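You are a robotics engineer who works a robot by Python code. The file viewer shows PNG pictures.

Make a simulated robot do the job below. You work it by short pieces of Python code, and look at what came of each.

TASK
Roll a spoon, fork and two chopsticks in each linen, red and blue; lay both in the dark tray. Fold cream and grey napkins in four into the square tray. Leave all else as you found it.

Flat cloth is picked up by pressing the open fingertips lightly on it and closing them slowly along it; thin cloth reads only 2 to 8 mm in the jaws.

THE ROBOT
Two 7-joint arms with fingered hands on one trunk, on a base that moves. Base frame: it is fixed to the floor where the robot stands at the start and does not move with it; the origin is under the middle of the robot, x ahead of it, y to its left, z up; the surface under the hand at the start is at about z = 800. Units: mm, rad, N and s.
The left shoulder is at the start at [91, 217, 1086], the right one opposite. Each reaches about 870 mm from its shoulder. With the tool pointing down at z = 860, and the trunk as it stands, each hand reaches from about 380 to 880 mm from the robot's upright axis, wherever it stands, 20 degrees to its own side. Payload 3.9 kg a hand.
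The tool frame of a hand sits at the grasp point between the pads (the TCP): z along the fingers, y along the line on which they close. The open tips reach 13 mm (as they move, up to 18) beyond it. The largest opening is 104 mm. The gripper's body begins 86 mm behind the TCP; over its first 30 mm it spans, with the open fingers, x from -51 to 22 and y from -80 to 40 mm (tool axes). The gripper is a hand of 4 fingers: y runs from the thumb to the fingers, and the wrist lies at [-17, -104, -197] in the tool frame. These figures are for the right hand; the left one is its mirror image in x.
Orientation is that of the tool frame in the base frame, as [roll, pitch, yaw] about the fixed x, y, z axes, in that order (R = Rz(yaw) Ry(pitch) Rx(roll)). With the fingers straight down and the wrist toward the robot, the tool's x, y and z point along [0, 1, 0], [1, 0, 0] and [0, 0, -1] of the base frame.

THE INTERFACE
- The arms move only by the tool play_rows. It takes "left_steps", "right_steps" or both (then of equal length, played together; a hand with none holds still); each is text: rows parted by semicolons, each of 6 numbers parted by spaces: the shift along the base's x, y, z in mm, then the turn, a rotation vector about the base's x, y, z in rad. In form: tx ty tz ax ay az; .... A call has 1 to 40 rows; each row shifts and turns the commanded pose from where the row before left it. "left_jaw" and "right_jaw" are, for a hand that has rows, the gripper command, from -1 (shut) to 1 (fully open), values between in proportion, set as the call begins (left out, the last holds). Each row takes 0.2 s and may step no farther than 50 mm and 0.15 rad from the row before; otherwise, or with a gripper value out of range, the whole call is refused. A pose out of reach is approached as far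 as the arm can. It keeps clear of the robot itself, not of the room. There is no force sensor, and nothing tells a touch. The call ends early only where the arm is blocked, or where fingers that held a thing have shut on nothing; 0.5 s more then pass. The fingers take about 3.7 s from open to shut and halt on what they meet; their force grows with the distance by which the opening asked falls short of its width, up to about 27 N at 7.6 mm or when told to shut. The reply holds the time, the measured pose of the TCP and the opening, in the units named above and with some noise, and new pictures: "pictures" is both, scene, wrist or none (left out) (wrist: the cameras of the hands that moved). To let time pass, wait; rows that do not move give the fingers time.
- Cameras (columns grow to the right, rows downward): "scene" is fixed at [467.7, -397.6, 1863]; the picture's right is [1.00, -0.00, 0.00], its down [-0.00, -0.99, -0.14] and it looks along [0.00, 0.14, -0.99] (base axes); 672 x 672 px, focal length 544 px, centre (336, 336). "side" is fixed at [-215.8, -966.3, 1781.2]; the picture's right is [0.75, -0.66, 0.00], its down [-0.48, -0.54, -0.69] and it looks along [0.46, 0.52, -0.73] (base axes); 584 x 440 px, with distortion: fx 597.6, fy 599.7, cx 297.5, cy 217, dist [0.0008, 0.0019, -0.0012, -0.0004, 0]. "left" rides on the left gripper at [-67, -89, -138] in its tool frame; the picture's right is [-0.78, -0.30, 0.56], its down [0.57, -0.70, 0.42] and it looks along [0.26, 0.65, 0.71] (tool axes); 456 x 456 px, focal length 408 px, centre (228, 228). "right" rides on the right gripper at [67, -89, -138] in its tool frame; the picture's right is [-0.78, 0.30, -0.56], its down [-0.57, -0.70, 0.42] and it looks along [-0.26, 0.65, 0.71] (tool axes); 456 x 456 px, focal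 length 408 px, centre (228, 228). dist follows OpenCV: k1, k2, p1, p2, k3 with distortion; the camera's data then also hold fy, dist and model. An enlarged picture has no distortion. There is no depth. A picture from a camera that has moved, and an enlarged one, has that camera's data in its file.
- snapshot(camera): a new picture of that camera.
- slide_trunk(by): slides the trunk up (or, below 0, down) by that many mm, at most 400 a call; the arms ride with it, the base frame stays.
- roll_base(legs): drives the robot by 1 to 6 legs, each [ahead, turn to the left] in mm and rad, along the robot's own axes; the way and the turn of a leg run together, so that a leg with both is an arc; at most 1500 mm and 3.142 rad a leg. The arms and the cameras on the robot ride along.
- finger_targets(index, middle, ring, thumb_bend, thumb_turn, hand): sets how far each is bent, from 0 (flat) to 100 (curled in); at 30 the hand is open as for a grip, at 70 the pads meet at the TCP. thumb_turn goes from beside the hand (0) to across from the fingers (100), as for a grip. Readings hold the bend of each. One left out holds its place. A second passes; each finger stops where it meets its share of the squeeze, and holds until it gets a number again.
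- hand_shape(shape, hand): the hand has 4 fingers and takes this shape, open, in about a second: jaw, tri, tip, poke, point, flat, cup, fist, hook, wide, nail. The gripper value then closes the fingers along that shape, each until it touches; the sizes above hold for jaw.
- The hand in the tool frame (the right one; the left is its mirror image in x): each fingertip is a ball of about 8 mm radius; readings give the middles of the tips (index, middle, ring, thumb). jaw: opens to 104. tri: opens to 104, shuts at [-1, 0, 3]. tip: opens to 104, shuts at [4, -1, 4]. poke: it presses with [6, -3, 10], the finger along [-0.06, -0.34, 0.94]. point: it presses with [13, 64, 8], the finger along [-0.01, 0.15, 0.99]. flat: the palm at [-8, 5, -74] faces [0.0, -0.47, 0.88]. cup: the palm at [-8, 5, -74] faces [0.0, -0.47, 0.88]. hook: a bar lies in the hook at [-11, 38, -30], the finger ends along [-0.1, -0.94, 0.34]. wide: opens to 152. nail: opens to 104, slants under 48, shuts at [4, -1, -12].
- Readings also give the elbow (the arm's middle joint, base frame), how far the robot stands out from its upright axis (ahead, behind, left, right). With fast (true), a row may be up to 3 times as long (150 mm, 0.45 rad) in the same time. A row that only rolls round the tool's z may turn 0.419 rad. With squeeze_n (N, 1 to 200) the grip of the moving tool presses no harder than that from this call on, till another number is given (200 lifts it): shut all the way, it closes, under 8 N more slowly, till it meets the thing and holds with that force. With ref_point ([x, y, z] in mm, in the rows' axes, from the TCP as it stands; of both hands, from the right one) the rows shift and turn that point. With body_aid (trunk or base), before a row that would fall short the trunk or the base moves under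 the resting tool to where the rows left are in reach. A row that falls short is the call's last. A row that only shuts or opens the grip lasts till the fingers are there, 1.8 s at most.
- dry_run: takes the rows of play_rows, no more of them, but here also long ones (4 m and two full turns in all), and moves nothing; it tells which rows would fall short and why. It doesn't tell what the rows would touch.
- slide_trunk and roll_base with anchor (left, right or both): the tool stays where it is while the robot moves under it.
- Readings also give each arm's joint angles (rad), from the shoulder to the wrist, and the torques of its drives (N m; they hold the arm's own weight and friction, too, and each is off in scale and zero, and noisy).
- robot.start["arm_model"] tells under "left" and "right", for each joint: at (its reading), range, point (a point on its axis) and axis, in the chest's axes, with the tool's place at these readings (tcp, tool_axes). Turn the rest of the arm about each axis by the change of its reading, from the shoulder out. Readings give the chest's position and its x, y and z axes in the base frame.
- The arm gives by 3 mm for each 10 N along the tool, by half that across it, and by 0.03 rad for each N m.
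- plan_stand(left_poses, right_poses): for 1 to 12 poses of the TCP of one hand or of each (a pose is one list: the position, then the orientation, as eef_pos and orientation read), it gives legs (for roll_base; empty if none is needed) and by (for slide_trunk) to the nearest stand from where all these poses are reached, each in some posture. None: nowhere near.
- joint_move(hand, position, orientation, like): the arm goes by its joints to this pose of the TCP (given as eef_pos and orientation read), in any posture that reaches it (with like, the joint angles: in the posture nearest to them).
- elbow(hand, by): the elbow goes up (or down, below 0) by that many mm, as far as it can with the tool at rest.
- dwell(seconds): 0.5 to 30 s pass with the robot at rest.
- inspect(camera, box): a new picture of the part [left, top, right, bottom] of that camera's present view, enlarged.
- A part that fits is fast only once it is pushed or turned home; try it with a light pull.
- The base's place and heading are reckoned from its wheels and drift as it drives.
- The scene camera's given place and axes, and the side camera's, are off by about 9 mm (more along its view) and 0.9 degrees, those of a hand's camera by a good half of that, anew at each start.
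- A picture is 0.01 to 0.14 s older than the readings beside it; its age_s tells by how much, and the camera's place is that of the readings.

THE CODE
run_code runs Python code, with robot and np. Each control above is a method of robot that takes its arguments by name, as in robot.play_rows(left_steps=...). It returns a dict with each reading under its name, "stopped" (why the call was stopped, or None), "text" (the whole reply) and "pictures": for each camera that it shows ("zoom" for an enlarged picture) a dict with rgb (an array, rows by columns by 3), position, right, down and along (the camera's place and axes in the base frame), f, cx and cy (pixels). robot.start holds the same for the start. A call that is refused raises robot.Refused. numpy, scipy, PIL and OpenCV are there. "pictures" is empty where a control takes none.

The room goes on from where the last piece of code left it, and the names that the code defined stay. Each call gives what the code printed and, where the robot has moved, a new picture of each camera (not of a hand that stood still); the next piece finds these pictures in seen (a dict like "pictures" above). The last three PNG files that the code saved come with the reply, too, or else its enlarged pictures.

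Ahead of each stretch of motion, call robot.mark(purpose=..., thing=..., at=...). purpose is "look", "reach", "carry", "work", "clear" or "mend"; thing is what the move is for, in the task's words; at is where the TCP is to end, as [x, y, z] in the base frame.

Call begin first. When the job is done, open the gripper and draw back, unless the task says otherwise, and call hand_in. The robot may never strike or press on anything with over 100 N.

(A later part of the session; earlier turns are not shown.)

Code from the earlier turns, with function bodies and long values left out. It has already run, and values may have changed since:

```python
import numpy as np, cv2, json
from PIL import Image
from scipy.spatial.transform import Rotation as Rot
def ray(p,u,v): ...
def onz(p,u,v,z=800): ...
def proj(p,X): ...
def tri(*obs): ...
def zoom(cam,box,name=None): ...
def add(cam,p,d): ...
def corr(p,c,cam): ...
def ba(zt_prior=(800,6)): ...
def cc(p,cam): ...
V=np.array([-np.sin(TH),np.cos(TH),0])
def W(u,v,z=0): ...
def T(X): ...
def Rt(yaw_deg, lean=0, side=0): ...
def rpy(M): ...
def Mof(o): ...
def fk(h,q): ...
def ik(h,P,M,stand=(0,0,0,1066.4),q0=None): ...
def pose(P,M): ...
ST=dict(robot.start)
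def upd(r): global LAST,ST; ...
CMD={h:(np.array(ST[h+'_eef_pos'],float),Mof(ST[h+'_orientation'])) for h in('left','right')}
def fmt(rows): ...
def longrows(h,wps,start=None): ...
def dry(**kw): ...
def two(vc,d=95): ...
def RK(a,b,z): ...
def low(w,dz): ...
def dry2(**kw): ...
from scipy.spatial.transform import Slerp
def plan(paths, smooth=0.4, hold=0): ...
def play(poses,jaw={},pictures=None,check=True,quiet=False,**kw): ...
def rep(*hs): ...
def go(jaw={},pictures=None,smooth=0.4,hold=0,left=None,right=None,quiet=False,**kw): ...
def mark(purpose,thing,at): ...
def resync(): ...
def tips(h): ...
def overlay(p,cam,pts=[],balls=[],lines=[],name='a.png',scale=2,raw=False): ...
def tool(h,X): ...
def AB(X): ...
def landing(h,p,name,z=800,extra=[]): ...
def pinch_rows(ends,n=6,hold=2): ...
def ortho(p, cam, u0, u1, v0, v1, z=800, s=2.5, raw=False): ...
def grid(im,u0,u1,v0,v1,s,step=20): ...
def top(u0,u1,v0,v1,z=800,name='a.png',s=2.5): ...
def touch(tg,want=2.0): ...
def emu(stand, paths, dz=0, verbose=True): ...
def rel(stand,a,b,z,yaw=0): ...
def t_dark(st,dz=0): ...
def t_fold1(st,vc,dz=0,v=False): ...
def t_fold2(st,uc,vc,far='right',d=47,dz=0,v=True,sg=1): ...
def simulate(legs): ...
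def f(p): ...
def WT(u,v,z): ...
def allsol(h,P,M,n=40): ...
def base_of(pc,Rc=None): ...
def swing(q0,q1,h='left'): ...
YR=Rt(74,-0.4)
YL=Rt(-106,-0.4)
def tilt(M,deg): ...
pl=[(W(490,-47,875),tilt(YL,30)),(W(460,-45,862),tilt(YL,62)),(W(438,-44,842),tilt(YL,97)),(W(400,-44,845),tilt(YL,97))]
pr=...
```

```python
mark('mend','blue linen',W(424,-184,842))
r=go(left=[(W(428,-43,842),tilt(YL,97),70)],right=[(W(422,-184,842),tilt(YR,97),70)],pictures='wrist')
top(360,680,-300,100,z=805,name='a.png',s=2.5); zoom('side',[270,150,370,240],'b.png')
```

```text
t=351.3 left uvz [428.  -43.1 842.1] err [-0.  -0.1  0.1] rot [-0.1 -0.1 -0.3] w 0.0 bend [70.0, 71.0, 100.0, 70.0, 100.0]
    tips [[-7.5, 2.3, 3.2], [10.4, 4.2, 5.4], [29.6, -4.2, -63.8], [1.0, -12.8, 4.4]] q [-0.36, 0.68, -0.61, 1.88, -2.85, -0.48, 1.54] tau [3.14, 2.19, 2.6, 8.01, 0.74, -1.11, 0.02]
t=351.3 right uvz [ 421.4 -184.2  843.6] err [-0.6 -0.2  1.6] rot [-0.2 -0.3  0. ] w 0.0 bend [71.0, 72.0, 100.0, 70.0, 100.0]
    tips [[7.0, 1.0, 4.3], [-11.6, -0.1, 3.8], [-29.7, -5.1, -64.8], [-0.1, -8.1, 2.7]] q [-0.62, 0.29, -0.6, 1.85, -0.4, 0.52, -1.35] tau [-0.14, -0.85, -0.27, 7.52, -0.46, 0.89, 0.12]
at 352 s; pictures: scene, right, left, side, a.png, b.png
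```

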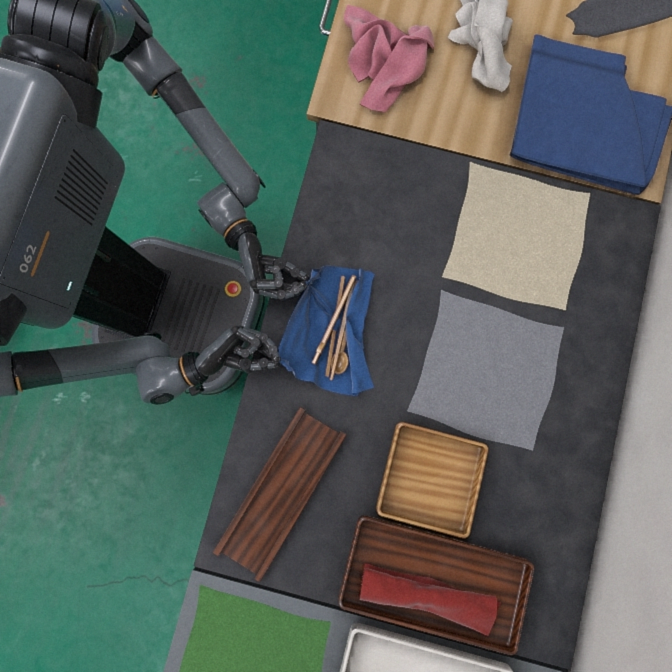

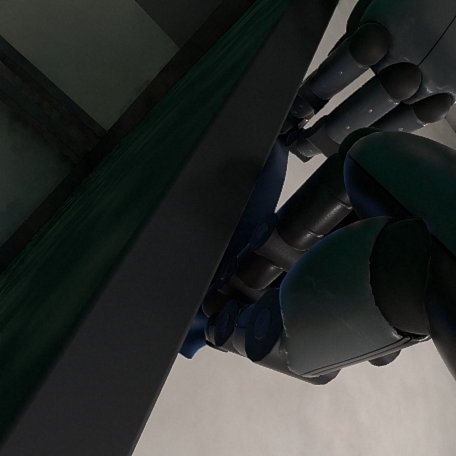

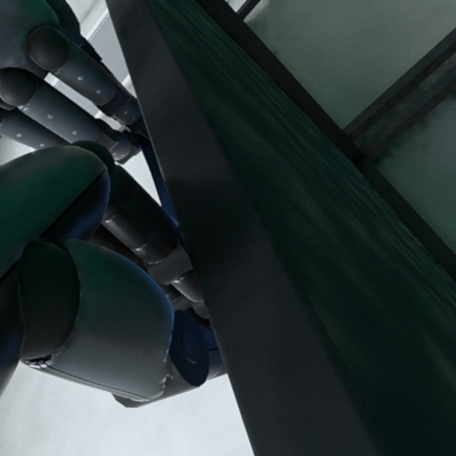

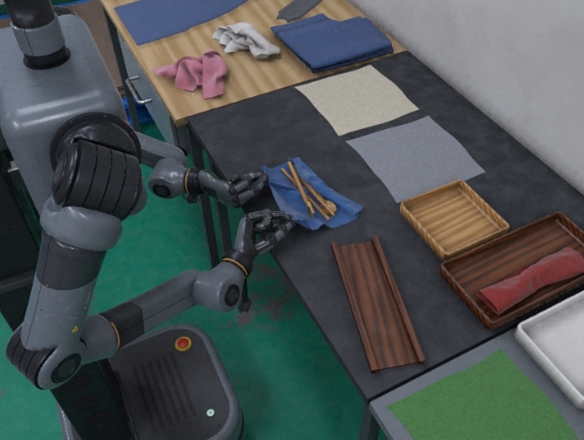

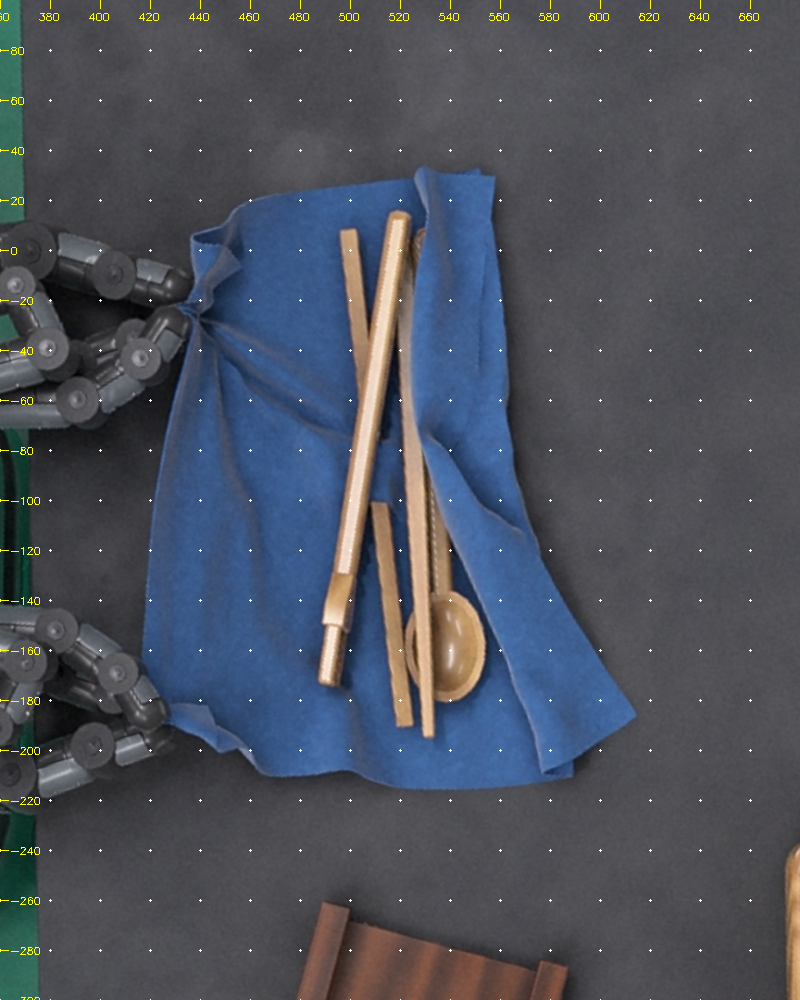

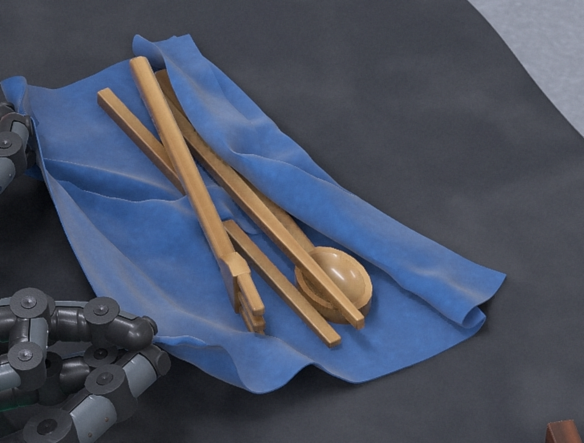

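```python
mark('mend','blue linen',W(372,-186,842))
r=go(right=[(W(414,-184,840),tilt(YR,100),-0.7),(W(398,-185,840),tilt(YR,100),-0.6),(W(372,-186,842),tilt(YR,98),60)],jaw={'right':36},pictures='scene')
top(360,680,-300,100,z=803,name='a.png',s=2.5); zoom('side',[270,150,370,240],'b.png')
```

```text
t=355.7 right uvz [ 371.7 -186.1  843. ] err [-0.3 -0.1  1. ] rot [-0.1  0.1  0. ] w 34.4 bend [56.0, 56.0, 95.0, 57.0, 100.0]
    tips [[8.8, 25.1, 4.5], [-11.1, 26.1, 3.1], [-30.2, -7.0, -54.7], [-0.7, -26.8, 3.1]] q [-0.77, 0.31, -0.61, 1.89, -0.42, 0.61, -1.41] tau [-2.33, -0.56, -0.9, 6.69, -0.6, 1.07, 0.07]
at 357 s; pictures: scene, right, side, a.png, b.png
```

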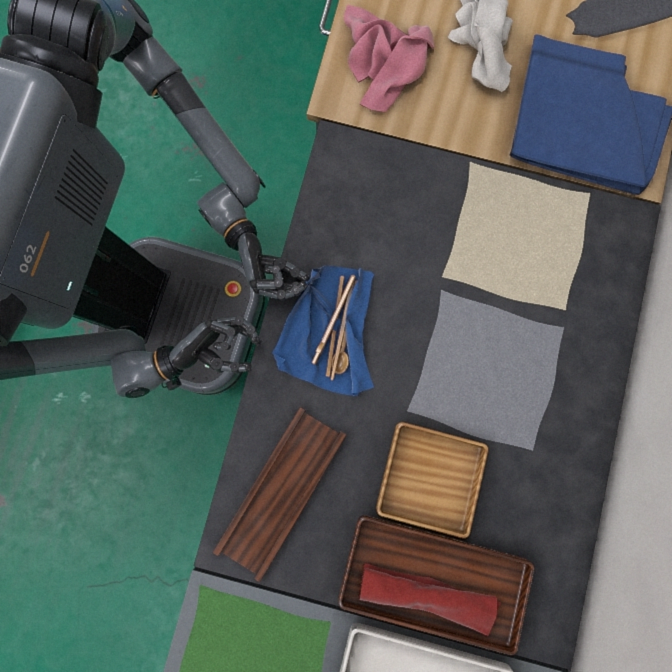

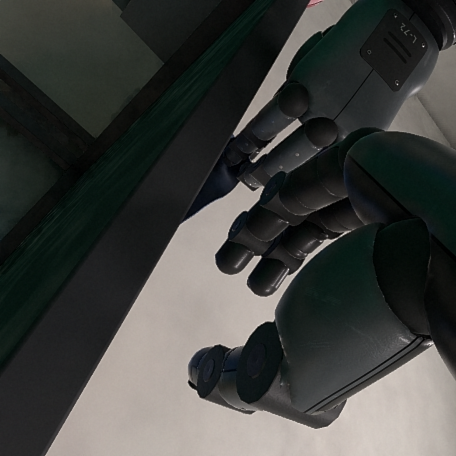

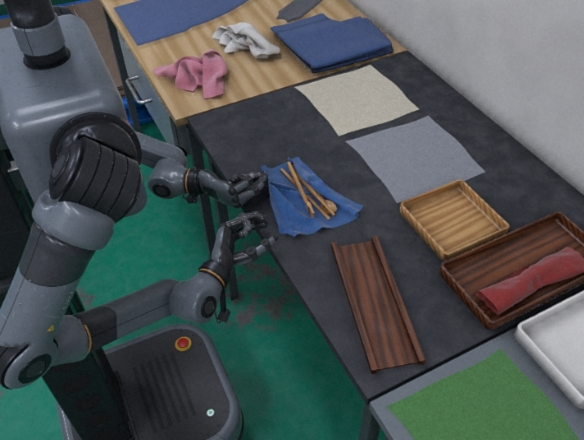

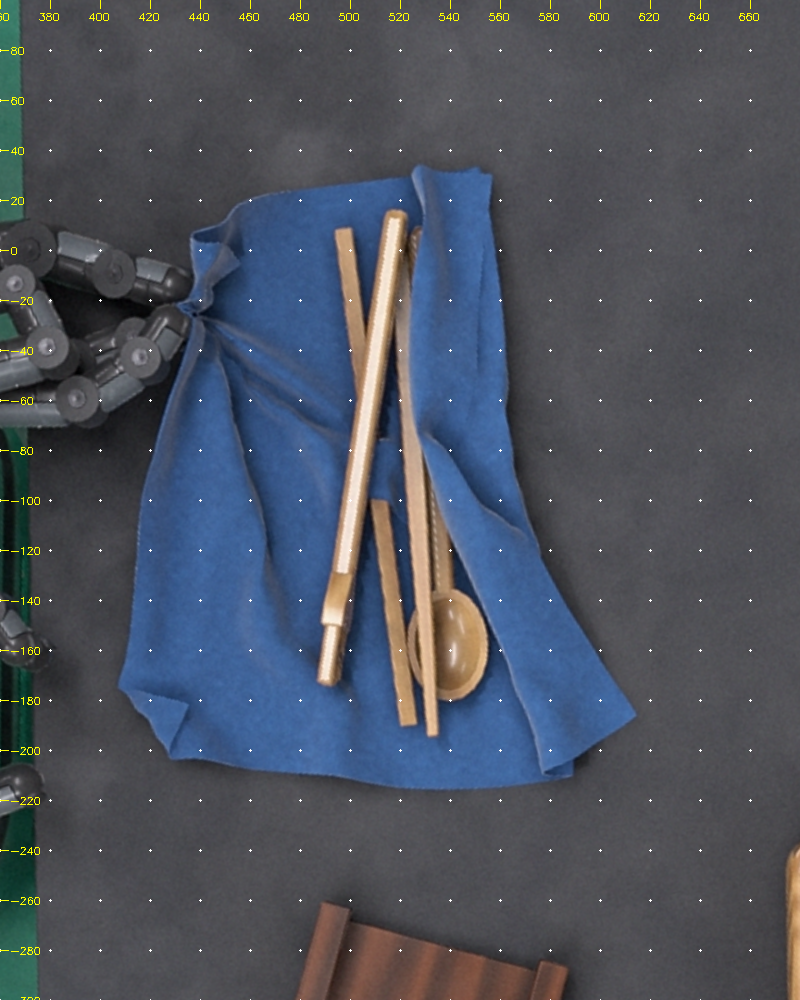

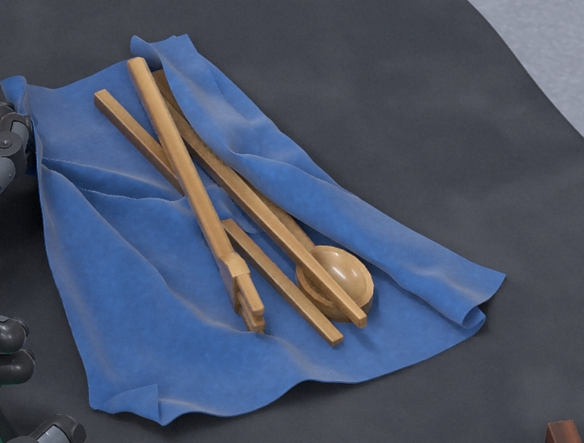

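```python
Y16=Rt(-16,-0.4)
sl=Slerp([0,1],Rot.from_matrix([CMD['right'][1],Y16]))
mark('mend','blue linen',W(561,-18,845))
r=go(right=[(W(385,-190,880),sl(0.12).as_matrix(),150),(W(470,-150,925),sl(0.6).as_matrix(),200),(W(555,-40,885),Y16,200),(W(562,-18,842),Y16,120)],jaw={'right':0},squeeze_n=8,pictures='wrist')
landing('right',r['pictures']['right'],'a.png',z=805)
```

```text
NOT RUN: right hand would fall short: row 18 (row 18: the arm would meet the robot's body; short by 18.0 mm and 0.035 rad; another posture of the arm reaches the last pose; with body_aid the robot looks for a place from which the rows are in reach)
right fingertips at the last pose, as now bent (base frame): [[561.0, -170.0, 839.0], [556.0, -190.0, 839.0], [520.0, -199.0, 897.0], [508.0, -165.0, 840.0]]
Traceback (most recent call last):
  File "code98", line 4, in <module>
    r=go(right=[(W(385,-190,880),sl(0.12).as_matrix(),150),(W(470,-150,925),sl(0.6).as_matrix(),200),(W(555,-40,885),Y16,200),(W(562,-18,842),Y16,120)],jaw={'right':0},squeeze_n=8,pictures='wrist')
  File "code11", line 42, in go
    return play(plan(paths,smooth,hold),jaw,pictures,quiet=quiet,**kw)
  File "code11", line 27, in play
    if 'every row is in reach' not in t: print('NOT RUN:',t); raise RuntimeError('reach')
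                                                              ^^^^^^^^^^^^^^^^^^^^^^^^^^^
RuntimeError: reach
at 357 s; pictures: scene, side
```

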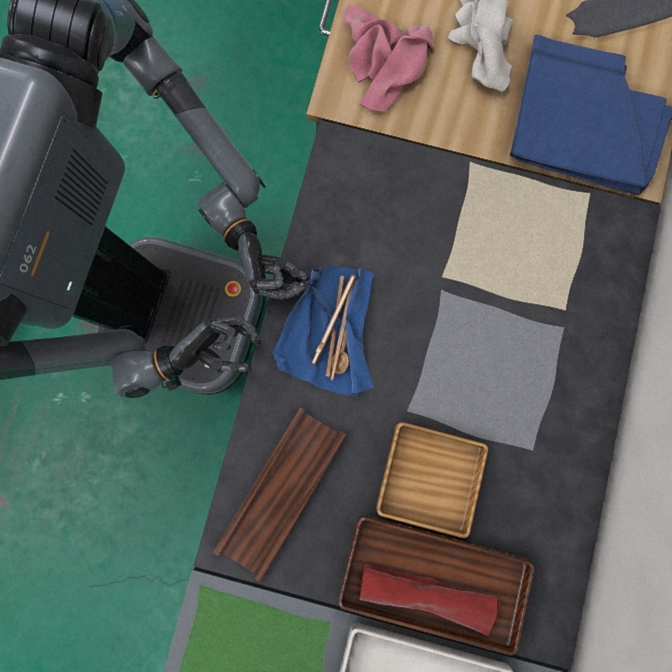

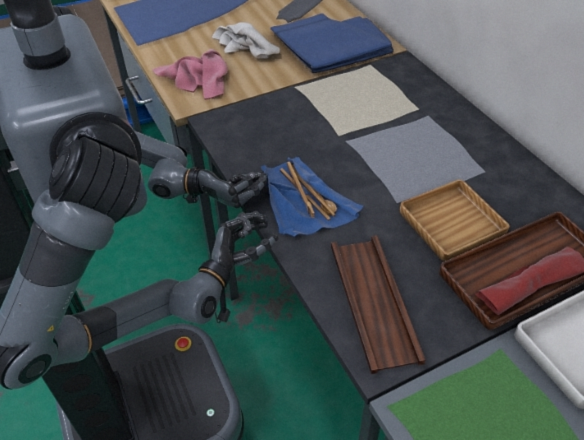

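```python
def test(**paths):
    ps=plan(paths); t=robot.dry_run(**{h+'_steps':fmt(longrows(h,p)) for h,p in ps.items()})['text']
    print(len(list(ps.values())[0]),' | '.join(l for l in t.split('\n') if 'fingertips at' not in l)[:300]); return 'every row' in t
for yaw in (-16,30,74):
    test(right=[(W(390,-190,878),tilt(YR,85),150),(W(470,-180,915),tilt(YR,30),200),(W(555,-60,890),Rt((yaw*3+74)/4),200),(W(562,-18,842),Rt(yaw,-0.4),120),(W(562,-18,812),Rt(yaw,-0.4),120),(W(620,-18,812),Rt(yaw,-0.4),120)])
```

```text
27 every row is in reach
23 every row is in reach
21 every row is in reach
at 362 s; pictures: scene, side
```

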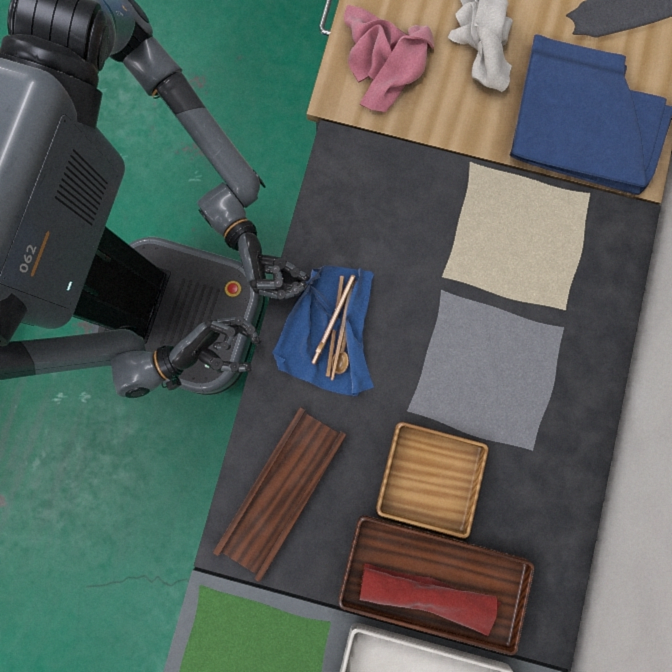

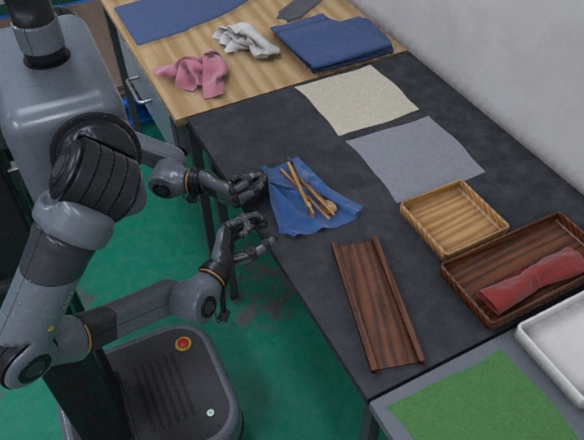

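```python
mark('mend','blue linen',W(562,-18,842))
r=go(right=[(W(390,-190,878),tilt(YR,85),150),(W(470,-180,915),tilt(YR,30),200),(W(555,-60,890),Rt(6.5),200),(W(562,-18,842),Y16,120)],jaw={'right':0},squeeze_n=8,pictures='wrist')
landing('right',r['pictures']['right'],'a.png',z=805)
```

```text
t=367.7 right uvz [561.4 -18.5 842.6] err [-0.6 -0.5  0.6] rot [-0.3 -0.   0. ] w 0.0 bend [70.0, 71.0, 98.0, 70.0, 100.0]
    tips [[6.8, 5.1, 3.4], [-11.3, 3.9, 2.9], [-30.2, -6.5, -57.9], [-0.9, -5.4, 3.9]] q [0.62, 0.12, -1.03, 1.53, 0.0, -1.46, 1.19] tau [13.4, -2.97, 4.46, 6.38, -1.28, 0.32, 0.11]
right tips uvz [[566.5123249775131, -11.676848382964595, 839.1324946581508], [565.3239062191394, -29.774626866289076, 839.7308881935974], [556.0127728096196, -19.38369826803251, 838.740233109293]]
at 368 s; pictures: scene, right, side, a.png
```

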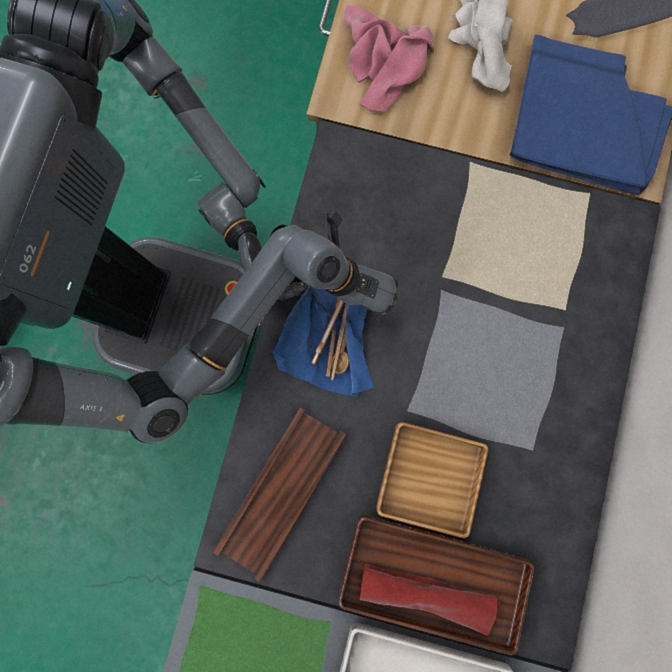

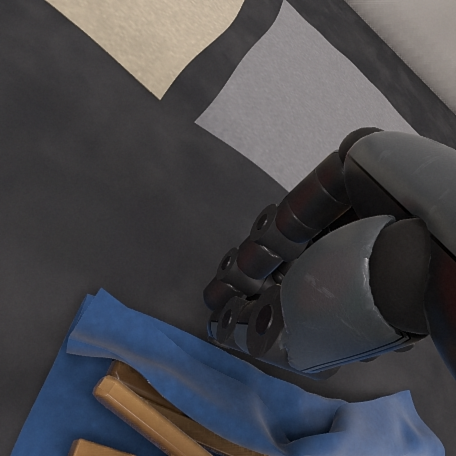

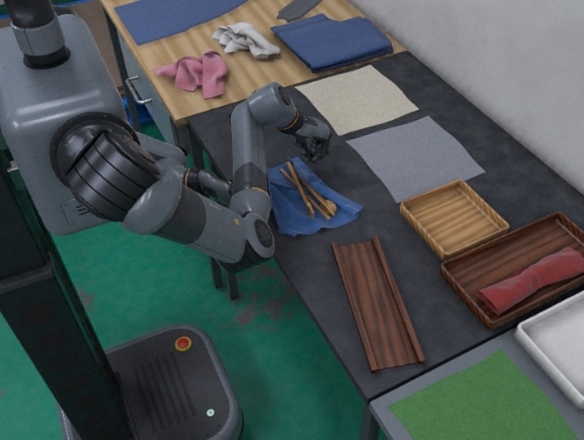

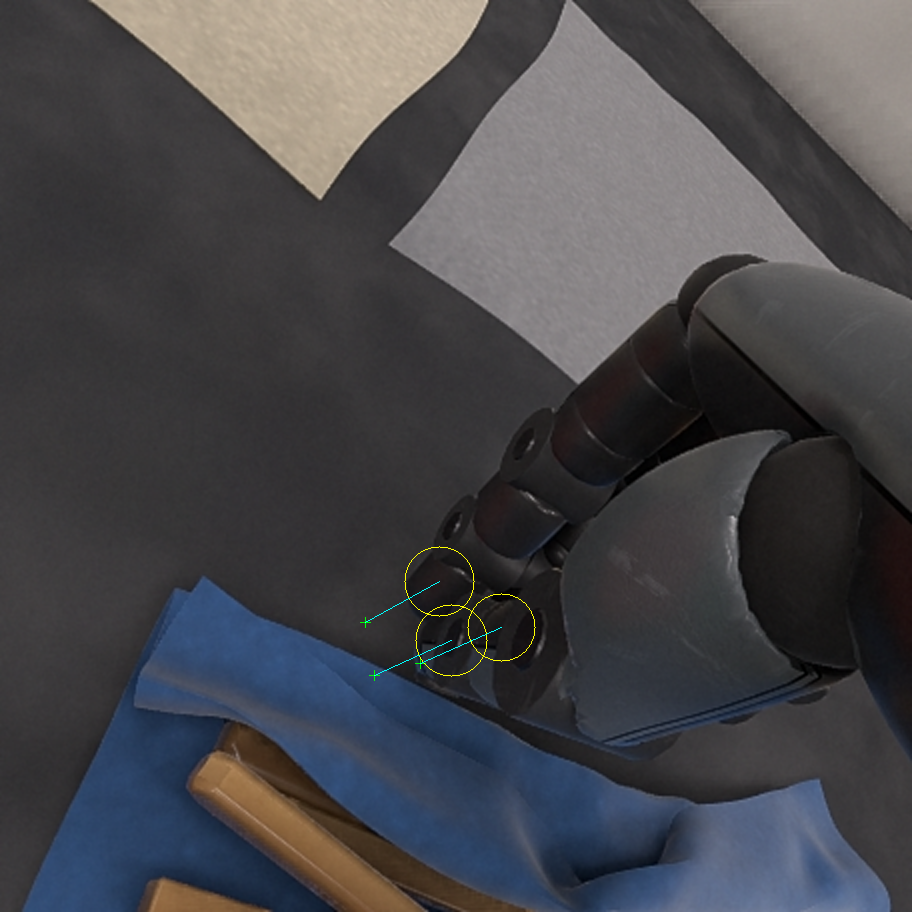

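```python
p=zoom('right',[50,270,250,456],'a.png')
im,_,_=ortho(p,'right',490,590,-70,50,806,7); Image.fromarray(grid(im,490,590,-70,50,7)).save('b.png')
zoom('side',[280,148,330,198],'c.png')
```

```text
at 373 s; pictures: a.png, b.png, c.png
```

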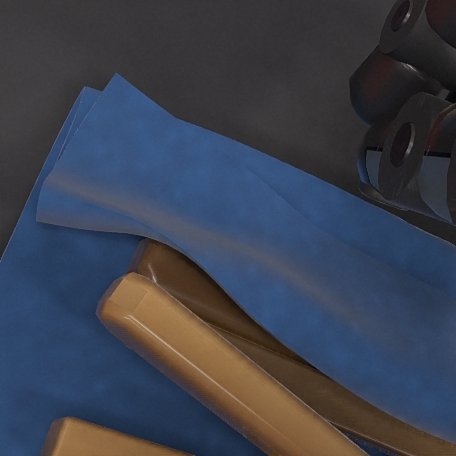

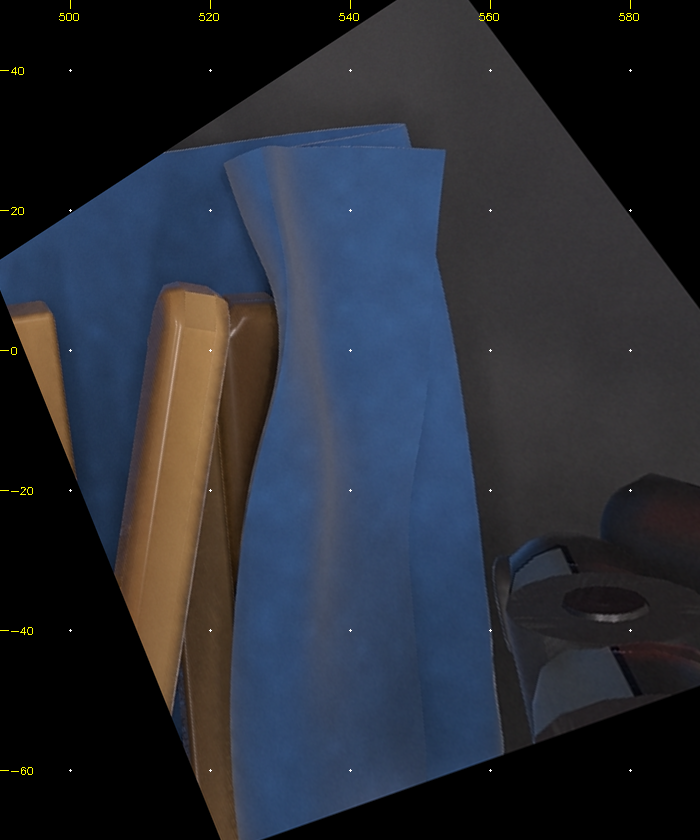

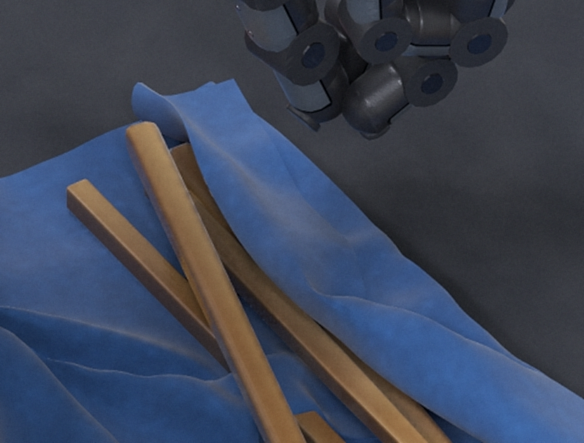

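```python
Y3=Rt(-16,3)
mark('mend','blue linen',W(606,10,811))
touch({'right':(551,11,817,Y3)},want=1.5)
z=float(CMD['right'][0][2])
r=go(right=[(W(561,11,z-0.5),Y3,35),(W(575,11,811),Y3,45),(W(604,10,811),Y3,45)],pictures='wrist')
top(380,680,-260,100,z=803,name='a.png',s=2.5)
```

```text
give {'right': 0.5} {'right': 817.0}
give {'right': 0.9} {'right': 815.5}
give {'right': 0.9} {'right': 814.4}
t=379.1 right uvz [603.1  10.4 814. ] err [-0.9  0.4  3. ] rot [-0.   0.2  0.2] w 0.0 bend [70.0, 71.0, 100.0, 70.0, 100.0]
    tips [[7.2, 4.2, 4.5], [-10.6, 3.3, 3.4], [-30.3, -5.1, -64.6], [-1.0, -5.2, 1.8]] q [0.75, 0.04, -1.11, 1.25, 0.02, -1.27, 1.29] tau [12.99, -2.8, 4.15, 4.1, -0.98, 0.09, 0.07]
at 380 s; pictures: scene, right, side, a.png
```

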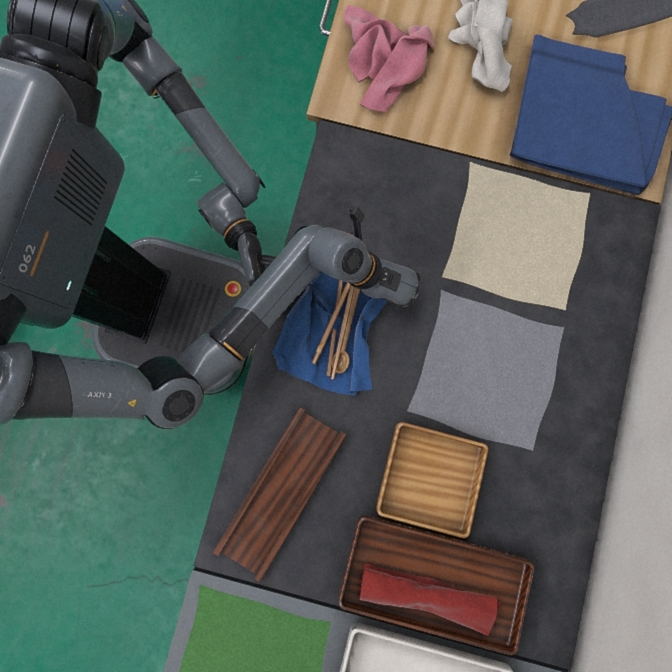

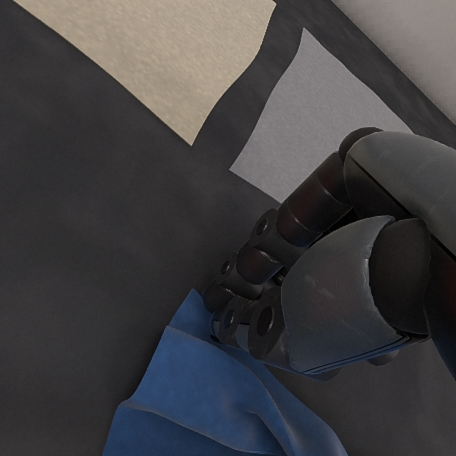

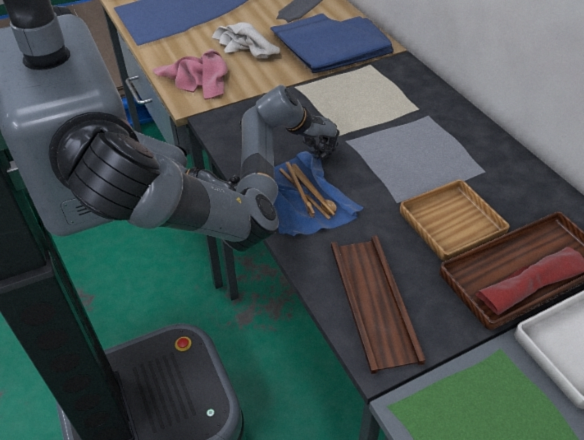

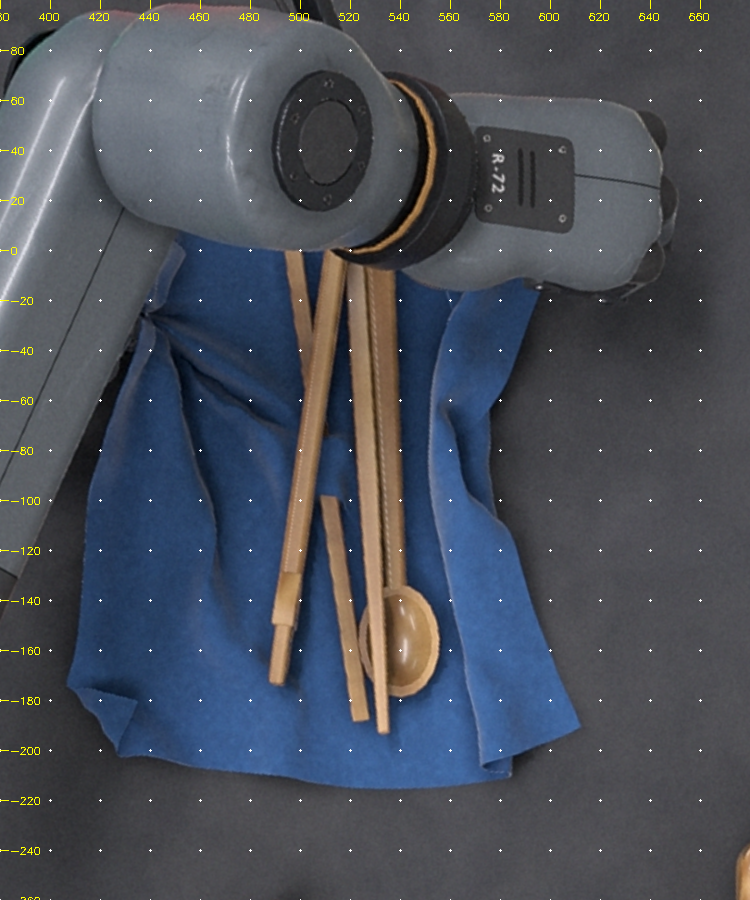

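```python
Y4=Rt(-30,3)
mark('mend','blue linen',W(606,-182,835))
r=go(right=[(W(618,11,811),Y3,45)],quiet=True)
r=go(right=[(W(619,10,830),Y3,100),(W(615,-70,860),Y3,220),(W(606,-170,850),Y3,220),(W(605,-182,835),Y3,120)],pictures='wrist')
landing('right',r['pictures']['right'],'b.png',z=803)
top(380,680,-260,100,z=803,name='a.png',s=2.5)
```

```text
t=383.4 right uvz [ 604.2 -182.6  835.9] err [-0.8 -0.6  0.9] rot [-0.1  0.   0.2] w 0.0 bend [70.0, 71.0, 99.0, 70.0, 100.0]
    tips [[7.3, 4.6, 4.1], [-10.5, 4.3, 3.0], [-30.1, -6.0, -60.3], [-1.4, -4.5, 3.3]] q [0.5, 0.54, -0.91, 1.76, 0.12, -1.25, 1.08] tau [13.33, 1.74, 6.53, 5.35, -1.36, 0.41, 0.06]
right tips uvz [[609.02495106562, -175.31317288439257, 832.0280841426361], [608.7301409908149, -193.11209643709796, 833.1467473559147], [599.9259261702889, -184.0439977185602, 832.3751340946986]]
at 384 s; pictures: scene, right, side, b.png, a.png
```

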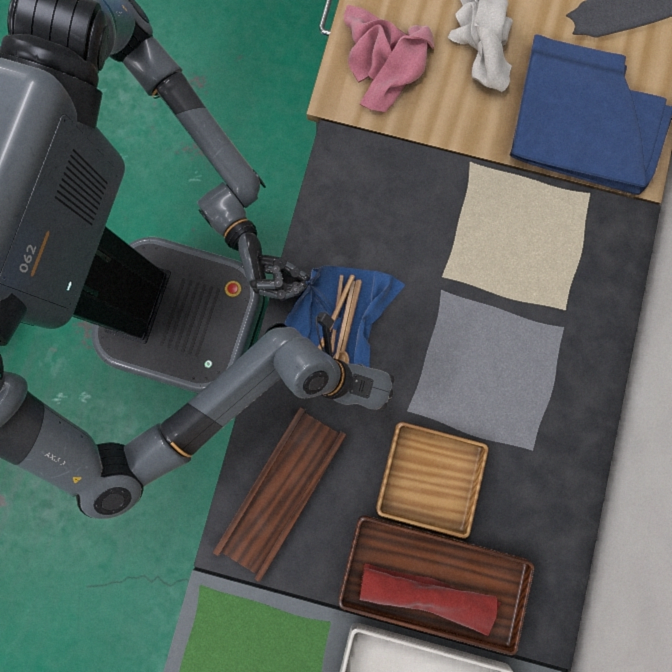

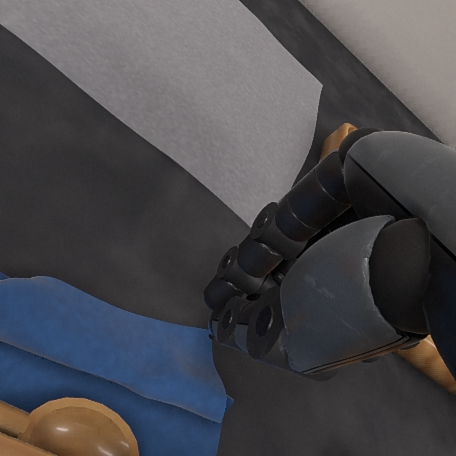

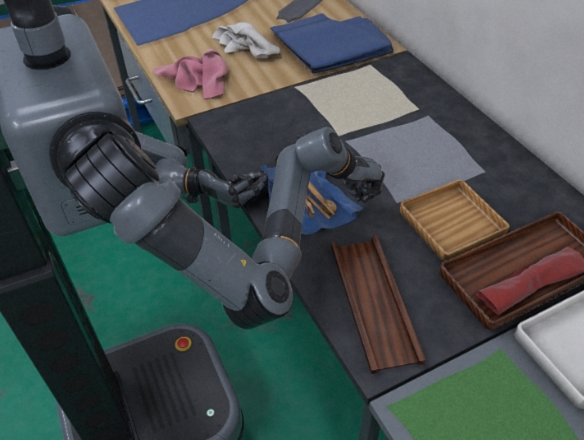

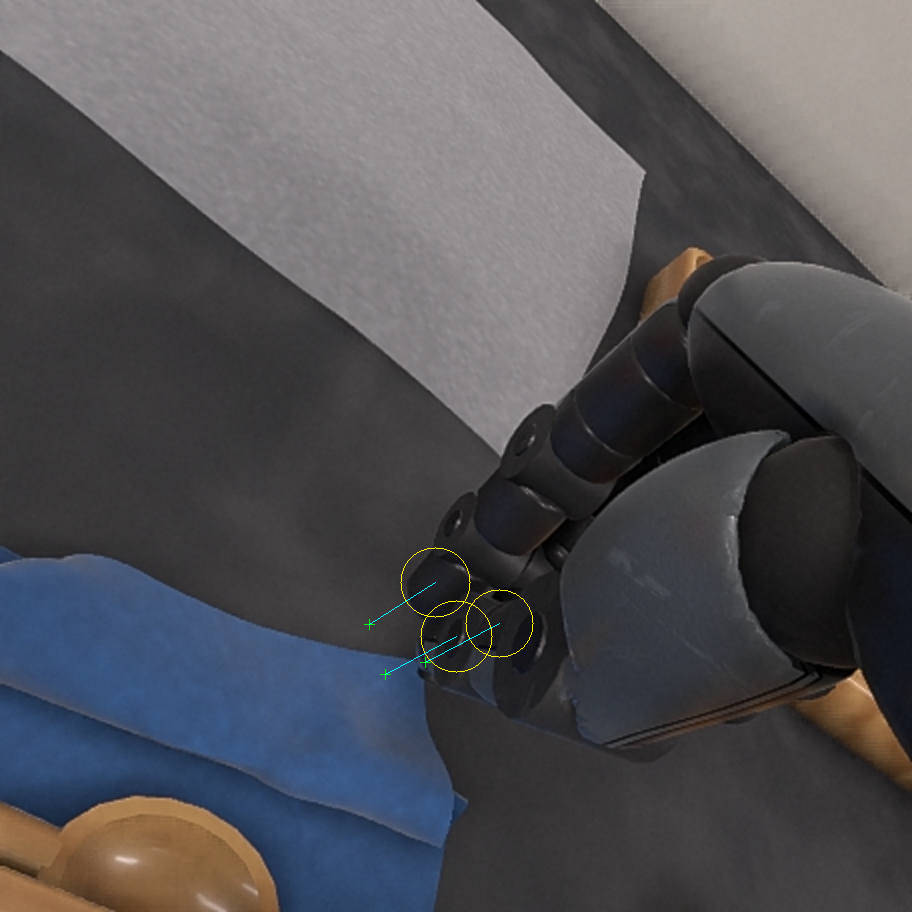

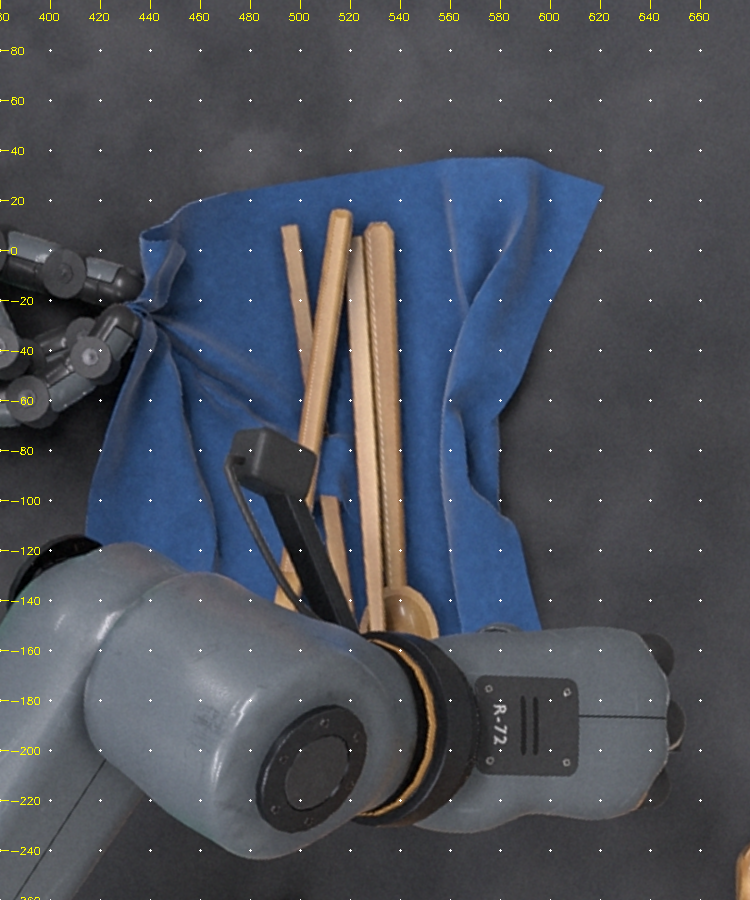

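```python
mark('mend','blue linen',W(633,-212,811))
r=go(right=[(W(603,-182,822),Y3,70),(W(603,-182,811),Y3,25)],quiet=True); print(ST['right_eef_pos'][2])
r=go(right=[(W(633,-211,811),Y3,40)],pictures='wrist')
top(380,680,-260,100,z=803,name='a.png',s=2.5); zoom('side',[270,140,390,240],'b.png')
```

```text
812.8
t=387.3 right uvz [ 632.6 -211.1  812.7] err [-0.4 -0.1  1.7] rot [-0.2  0.1  0.2] w 0.0 bend [70.0, 71.0, 100.0, 70.0, 100.0]
    tips [[6.6, 3.6, 4.1], [-11.5, 3.2, 2.7], [-30.0, -4.9, -63.7], [-1.1, -4.3, 2.6]] q [0.52, 0.56, -0.9, 1.63, 0.16, -1.12, 1.05] tau [13.14, 3.46, 6.28, 3.92, -1.01, 0.2, 0.05]
at 389 s; pictures: scene, right, side, a.png, b.png
```

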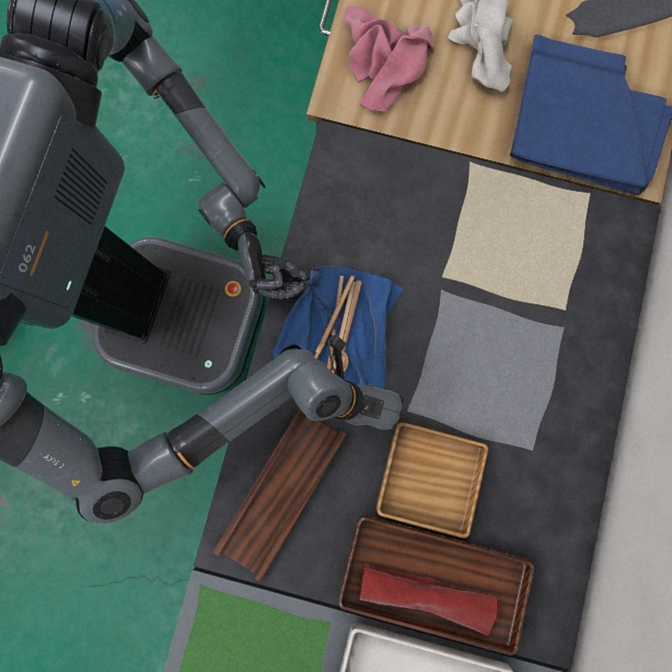

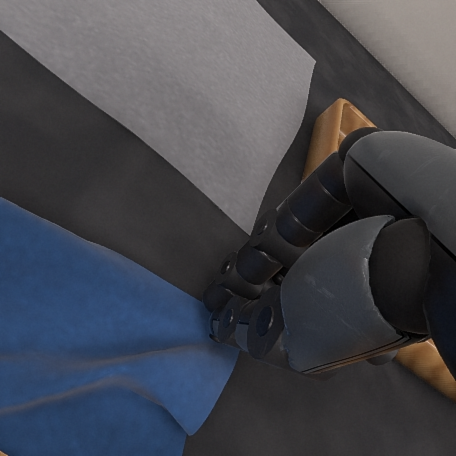

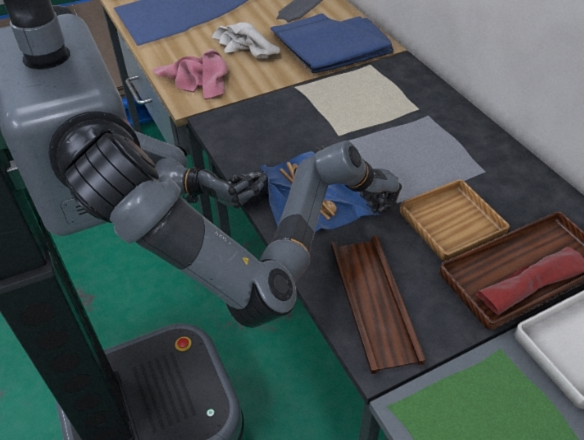

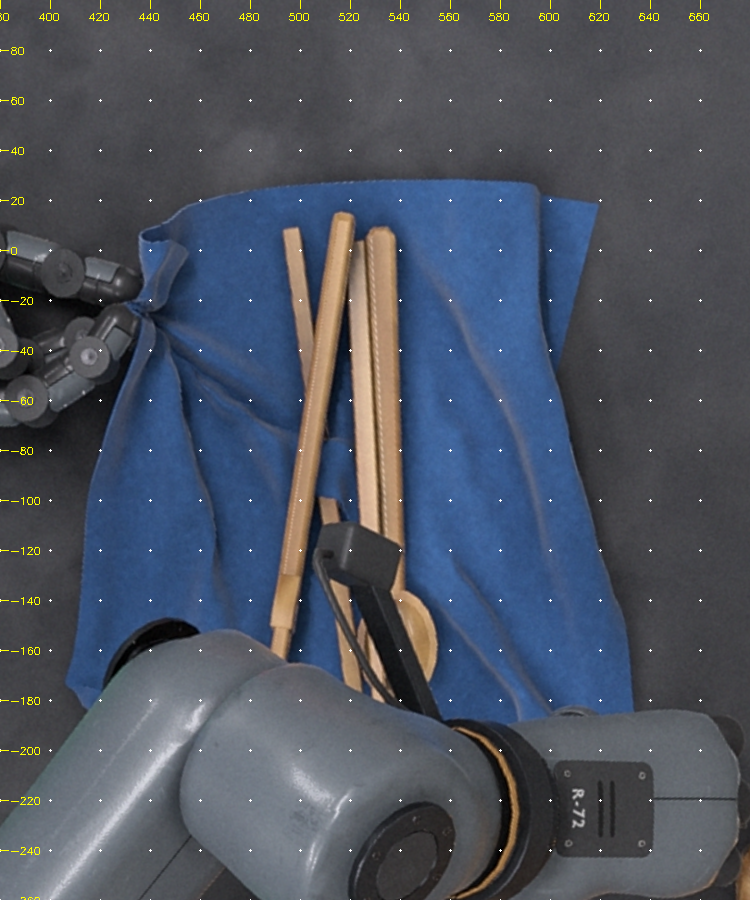

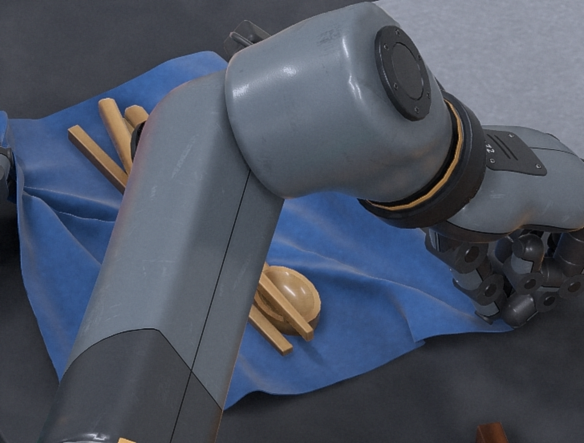

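```python
mark('mend','blue linen',W(376,-38,843))
test(left=[(W(424,-41,840),tilt(YL,100),-0.7),(W(408,-38,840),tilt(YL,100),-0.6),(W(378,-38,843),tilt(YL,98),60)])
r=go(right=[(W(646,-211,811),Y3,40)],quiet=True)
r=go(left=[(W(424,-41,840),tilt(YL,100),-0.7),(W(408,-38,840),tilt(YL,100),-0.6),(W(378,-38,843),tilt(YL,98),60)],jaw={'left':36})
top(360,680,-260,100,z=803,name='a.png',s=2.5); zoom('side',[250,140,370,240],'b.png')
```

```text
12 every row is in reach
t=393.0 left uvz [378.  -38.  843.2] err [0.  0.  0.2] rot [-0.1 -0.1 -0.1] w 36.8 bend [56.0, 57.0, 95.0, 56.0, 100.0]
    tips [[-8.5, 25.4, 4.4], [11.8, 25.4, 3.8], [30.6, -7.9, -54.2], [0.5, -26.9, 3.1]] q [-0.3, 0.85, -0.85, 1.87, -2.48, -0.69, 1.19] tau [2.63, 2.29, 2.35, 6.81, 0.27, -1.3, 0.14]
at 393 s; pictures: scene, right, left, side, a.png, b.png
```

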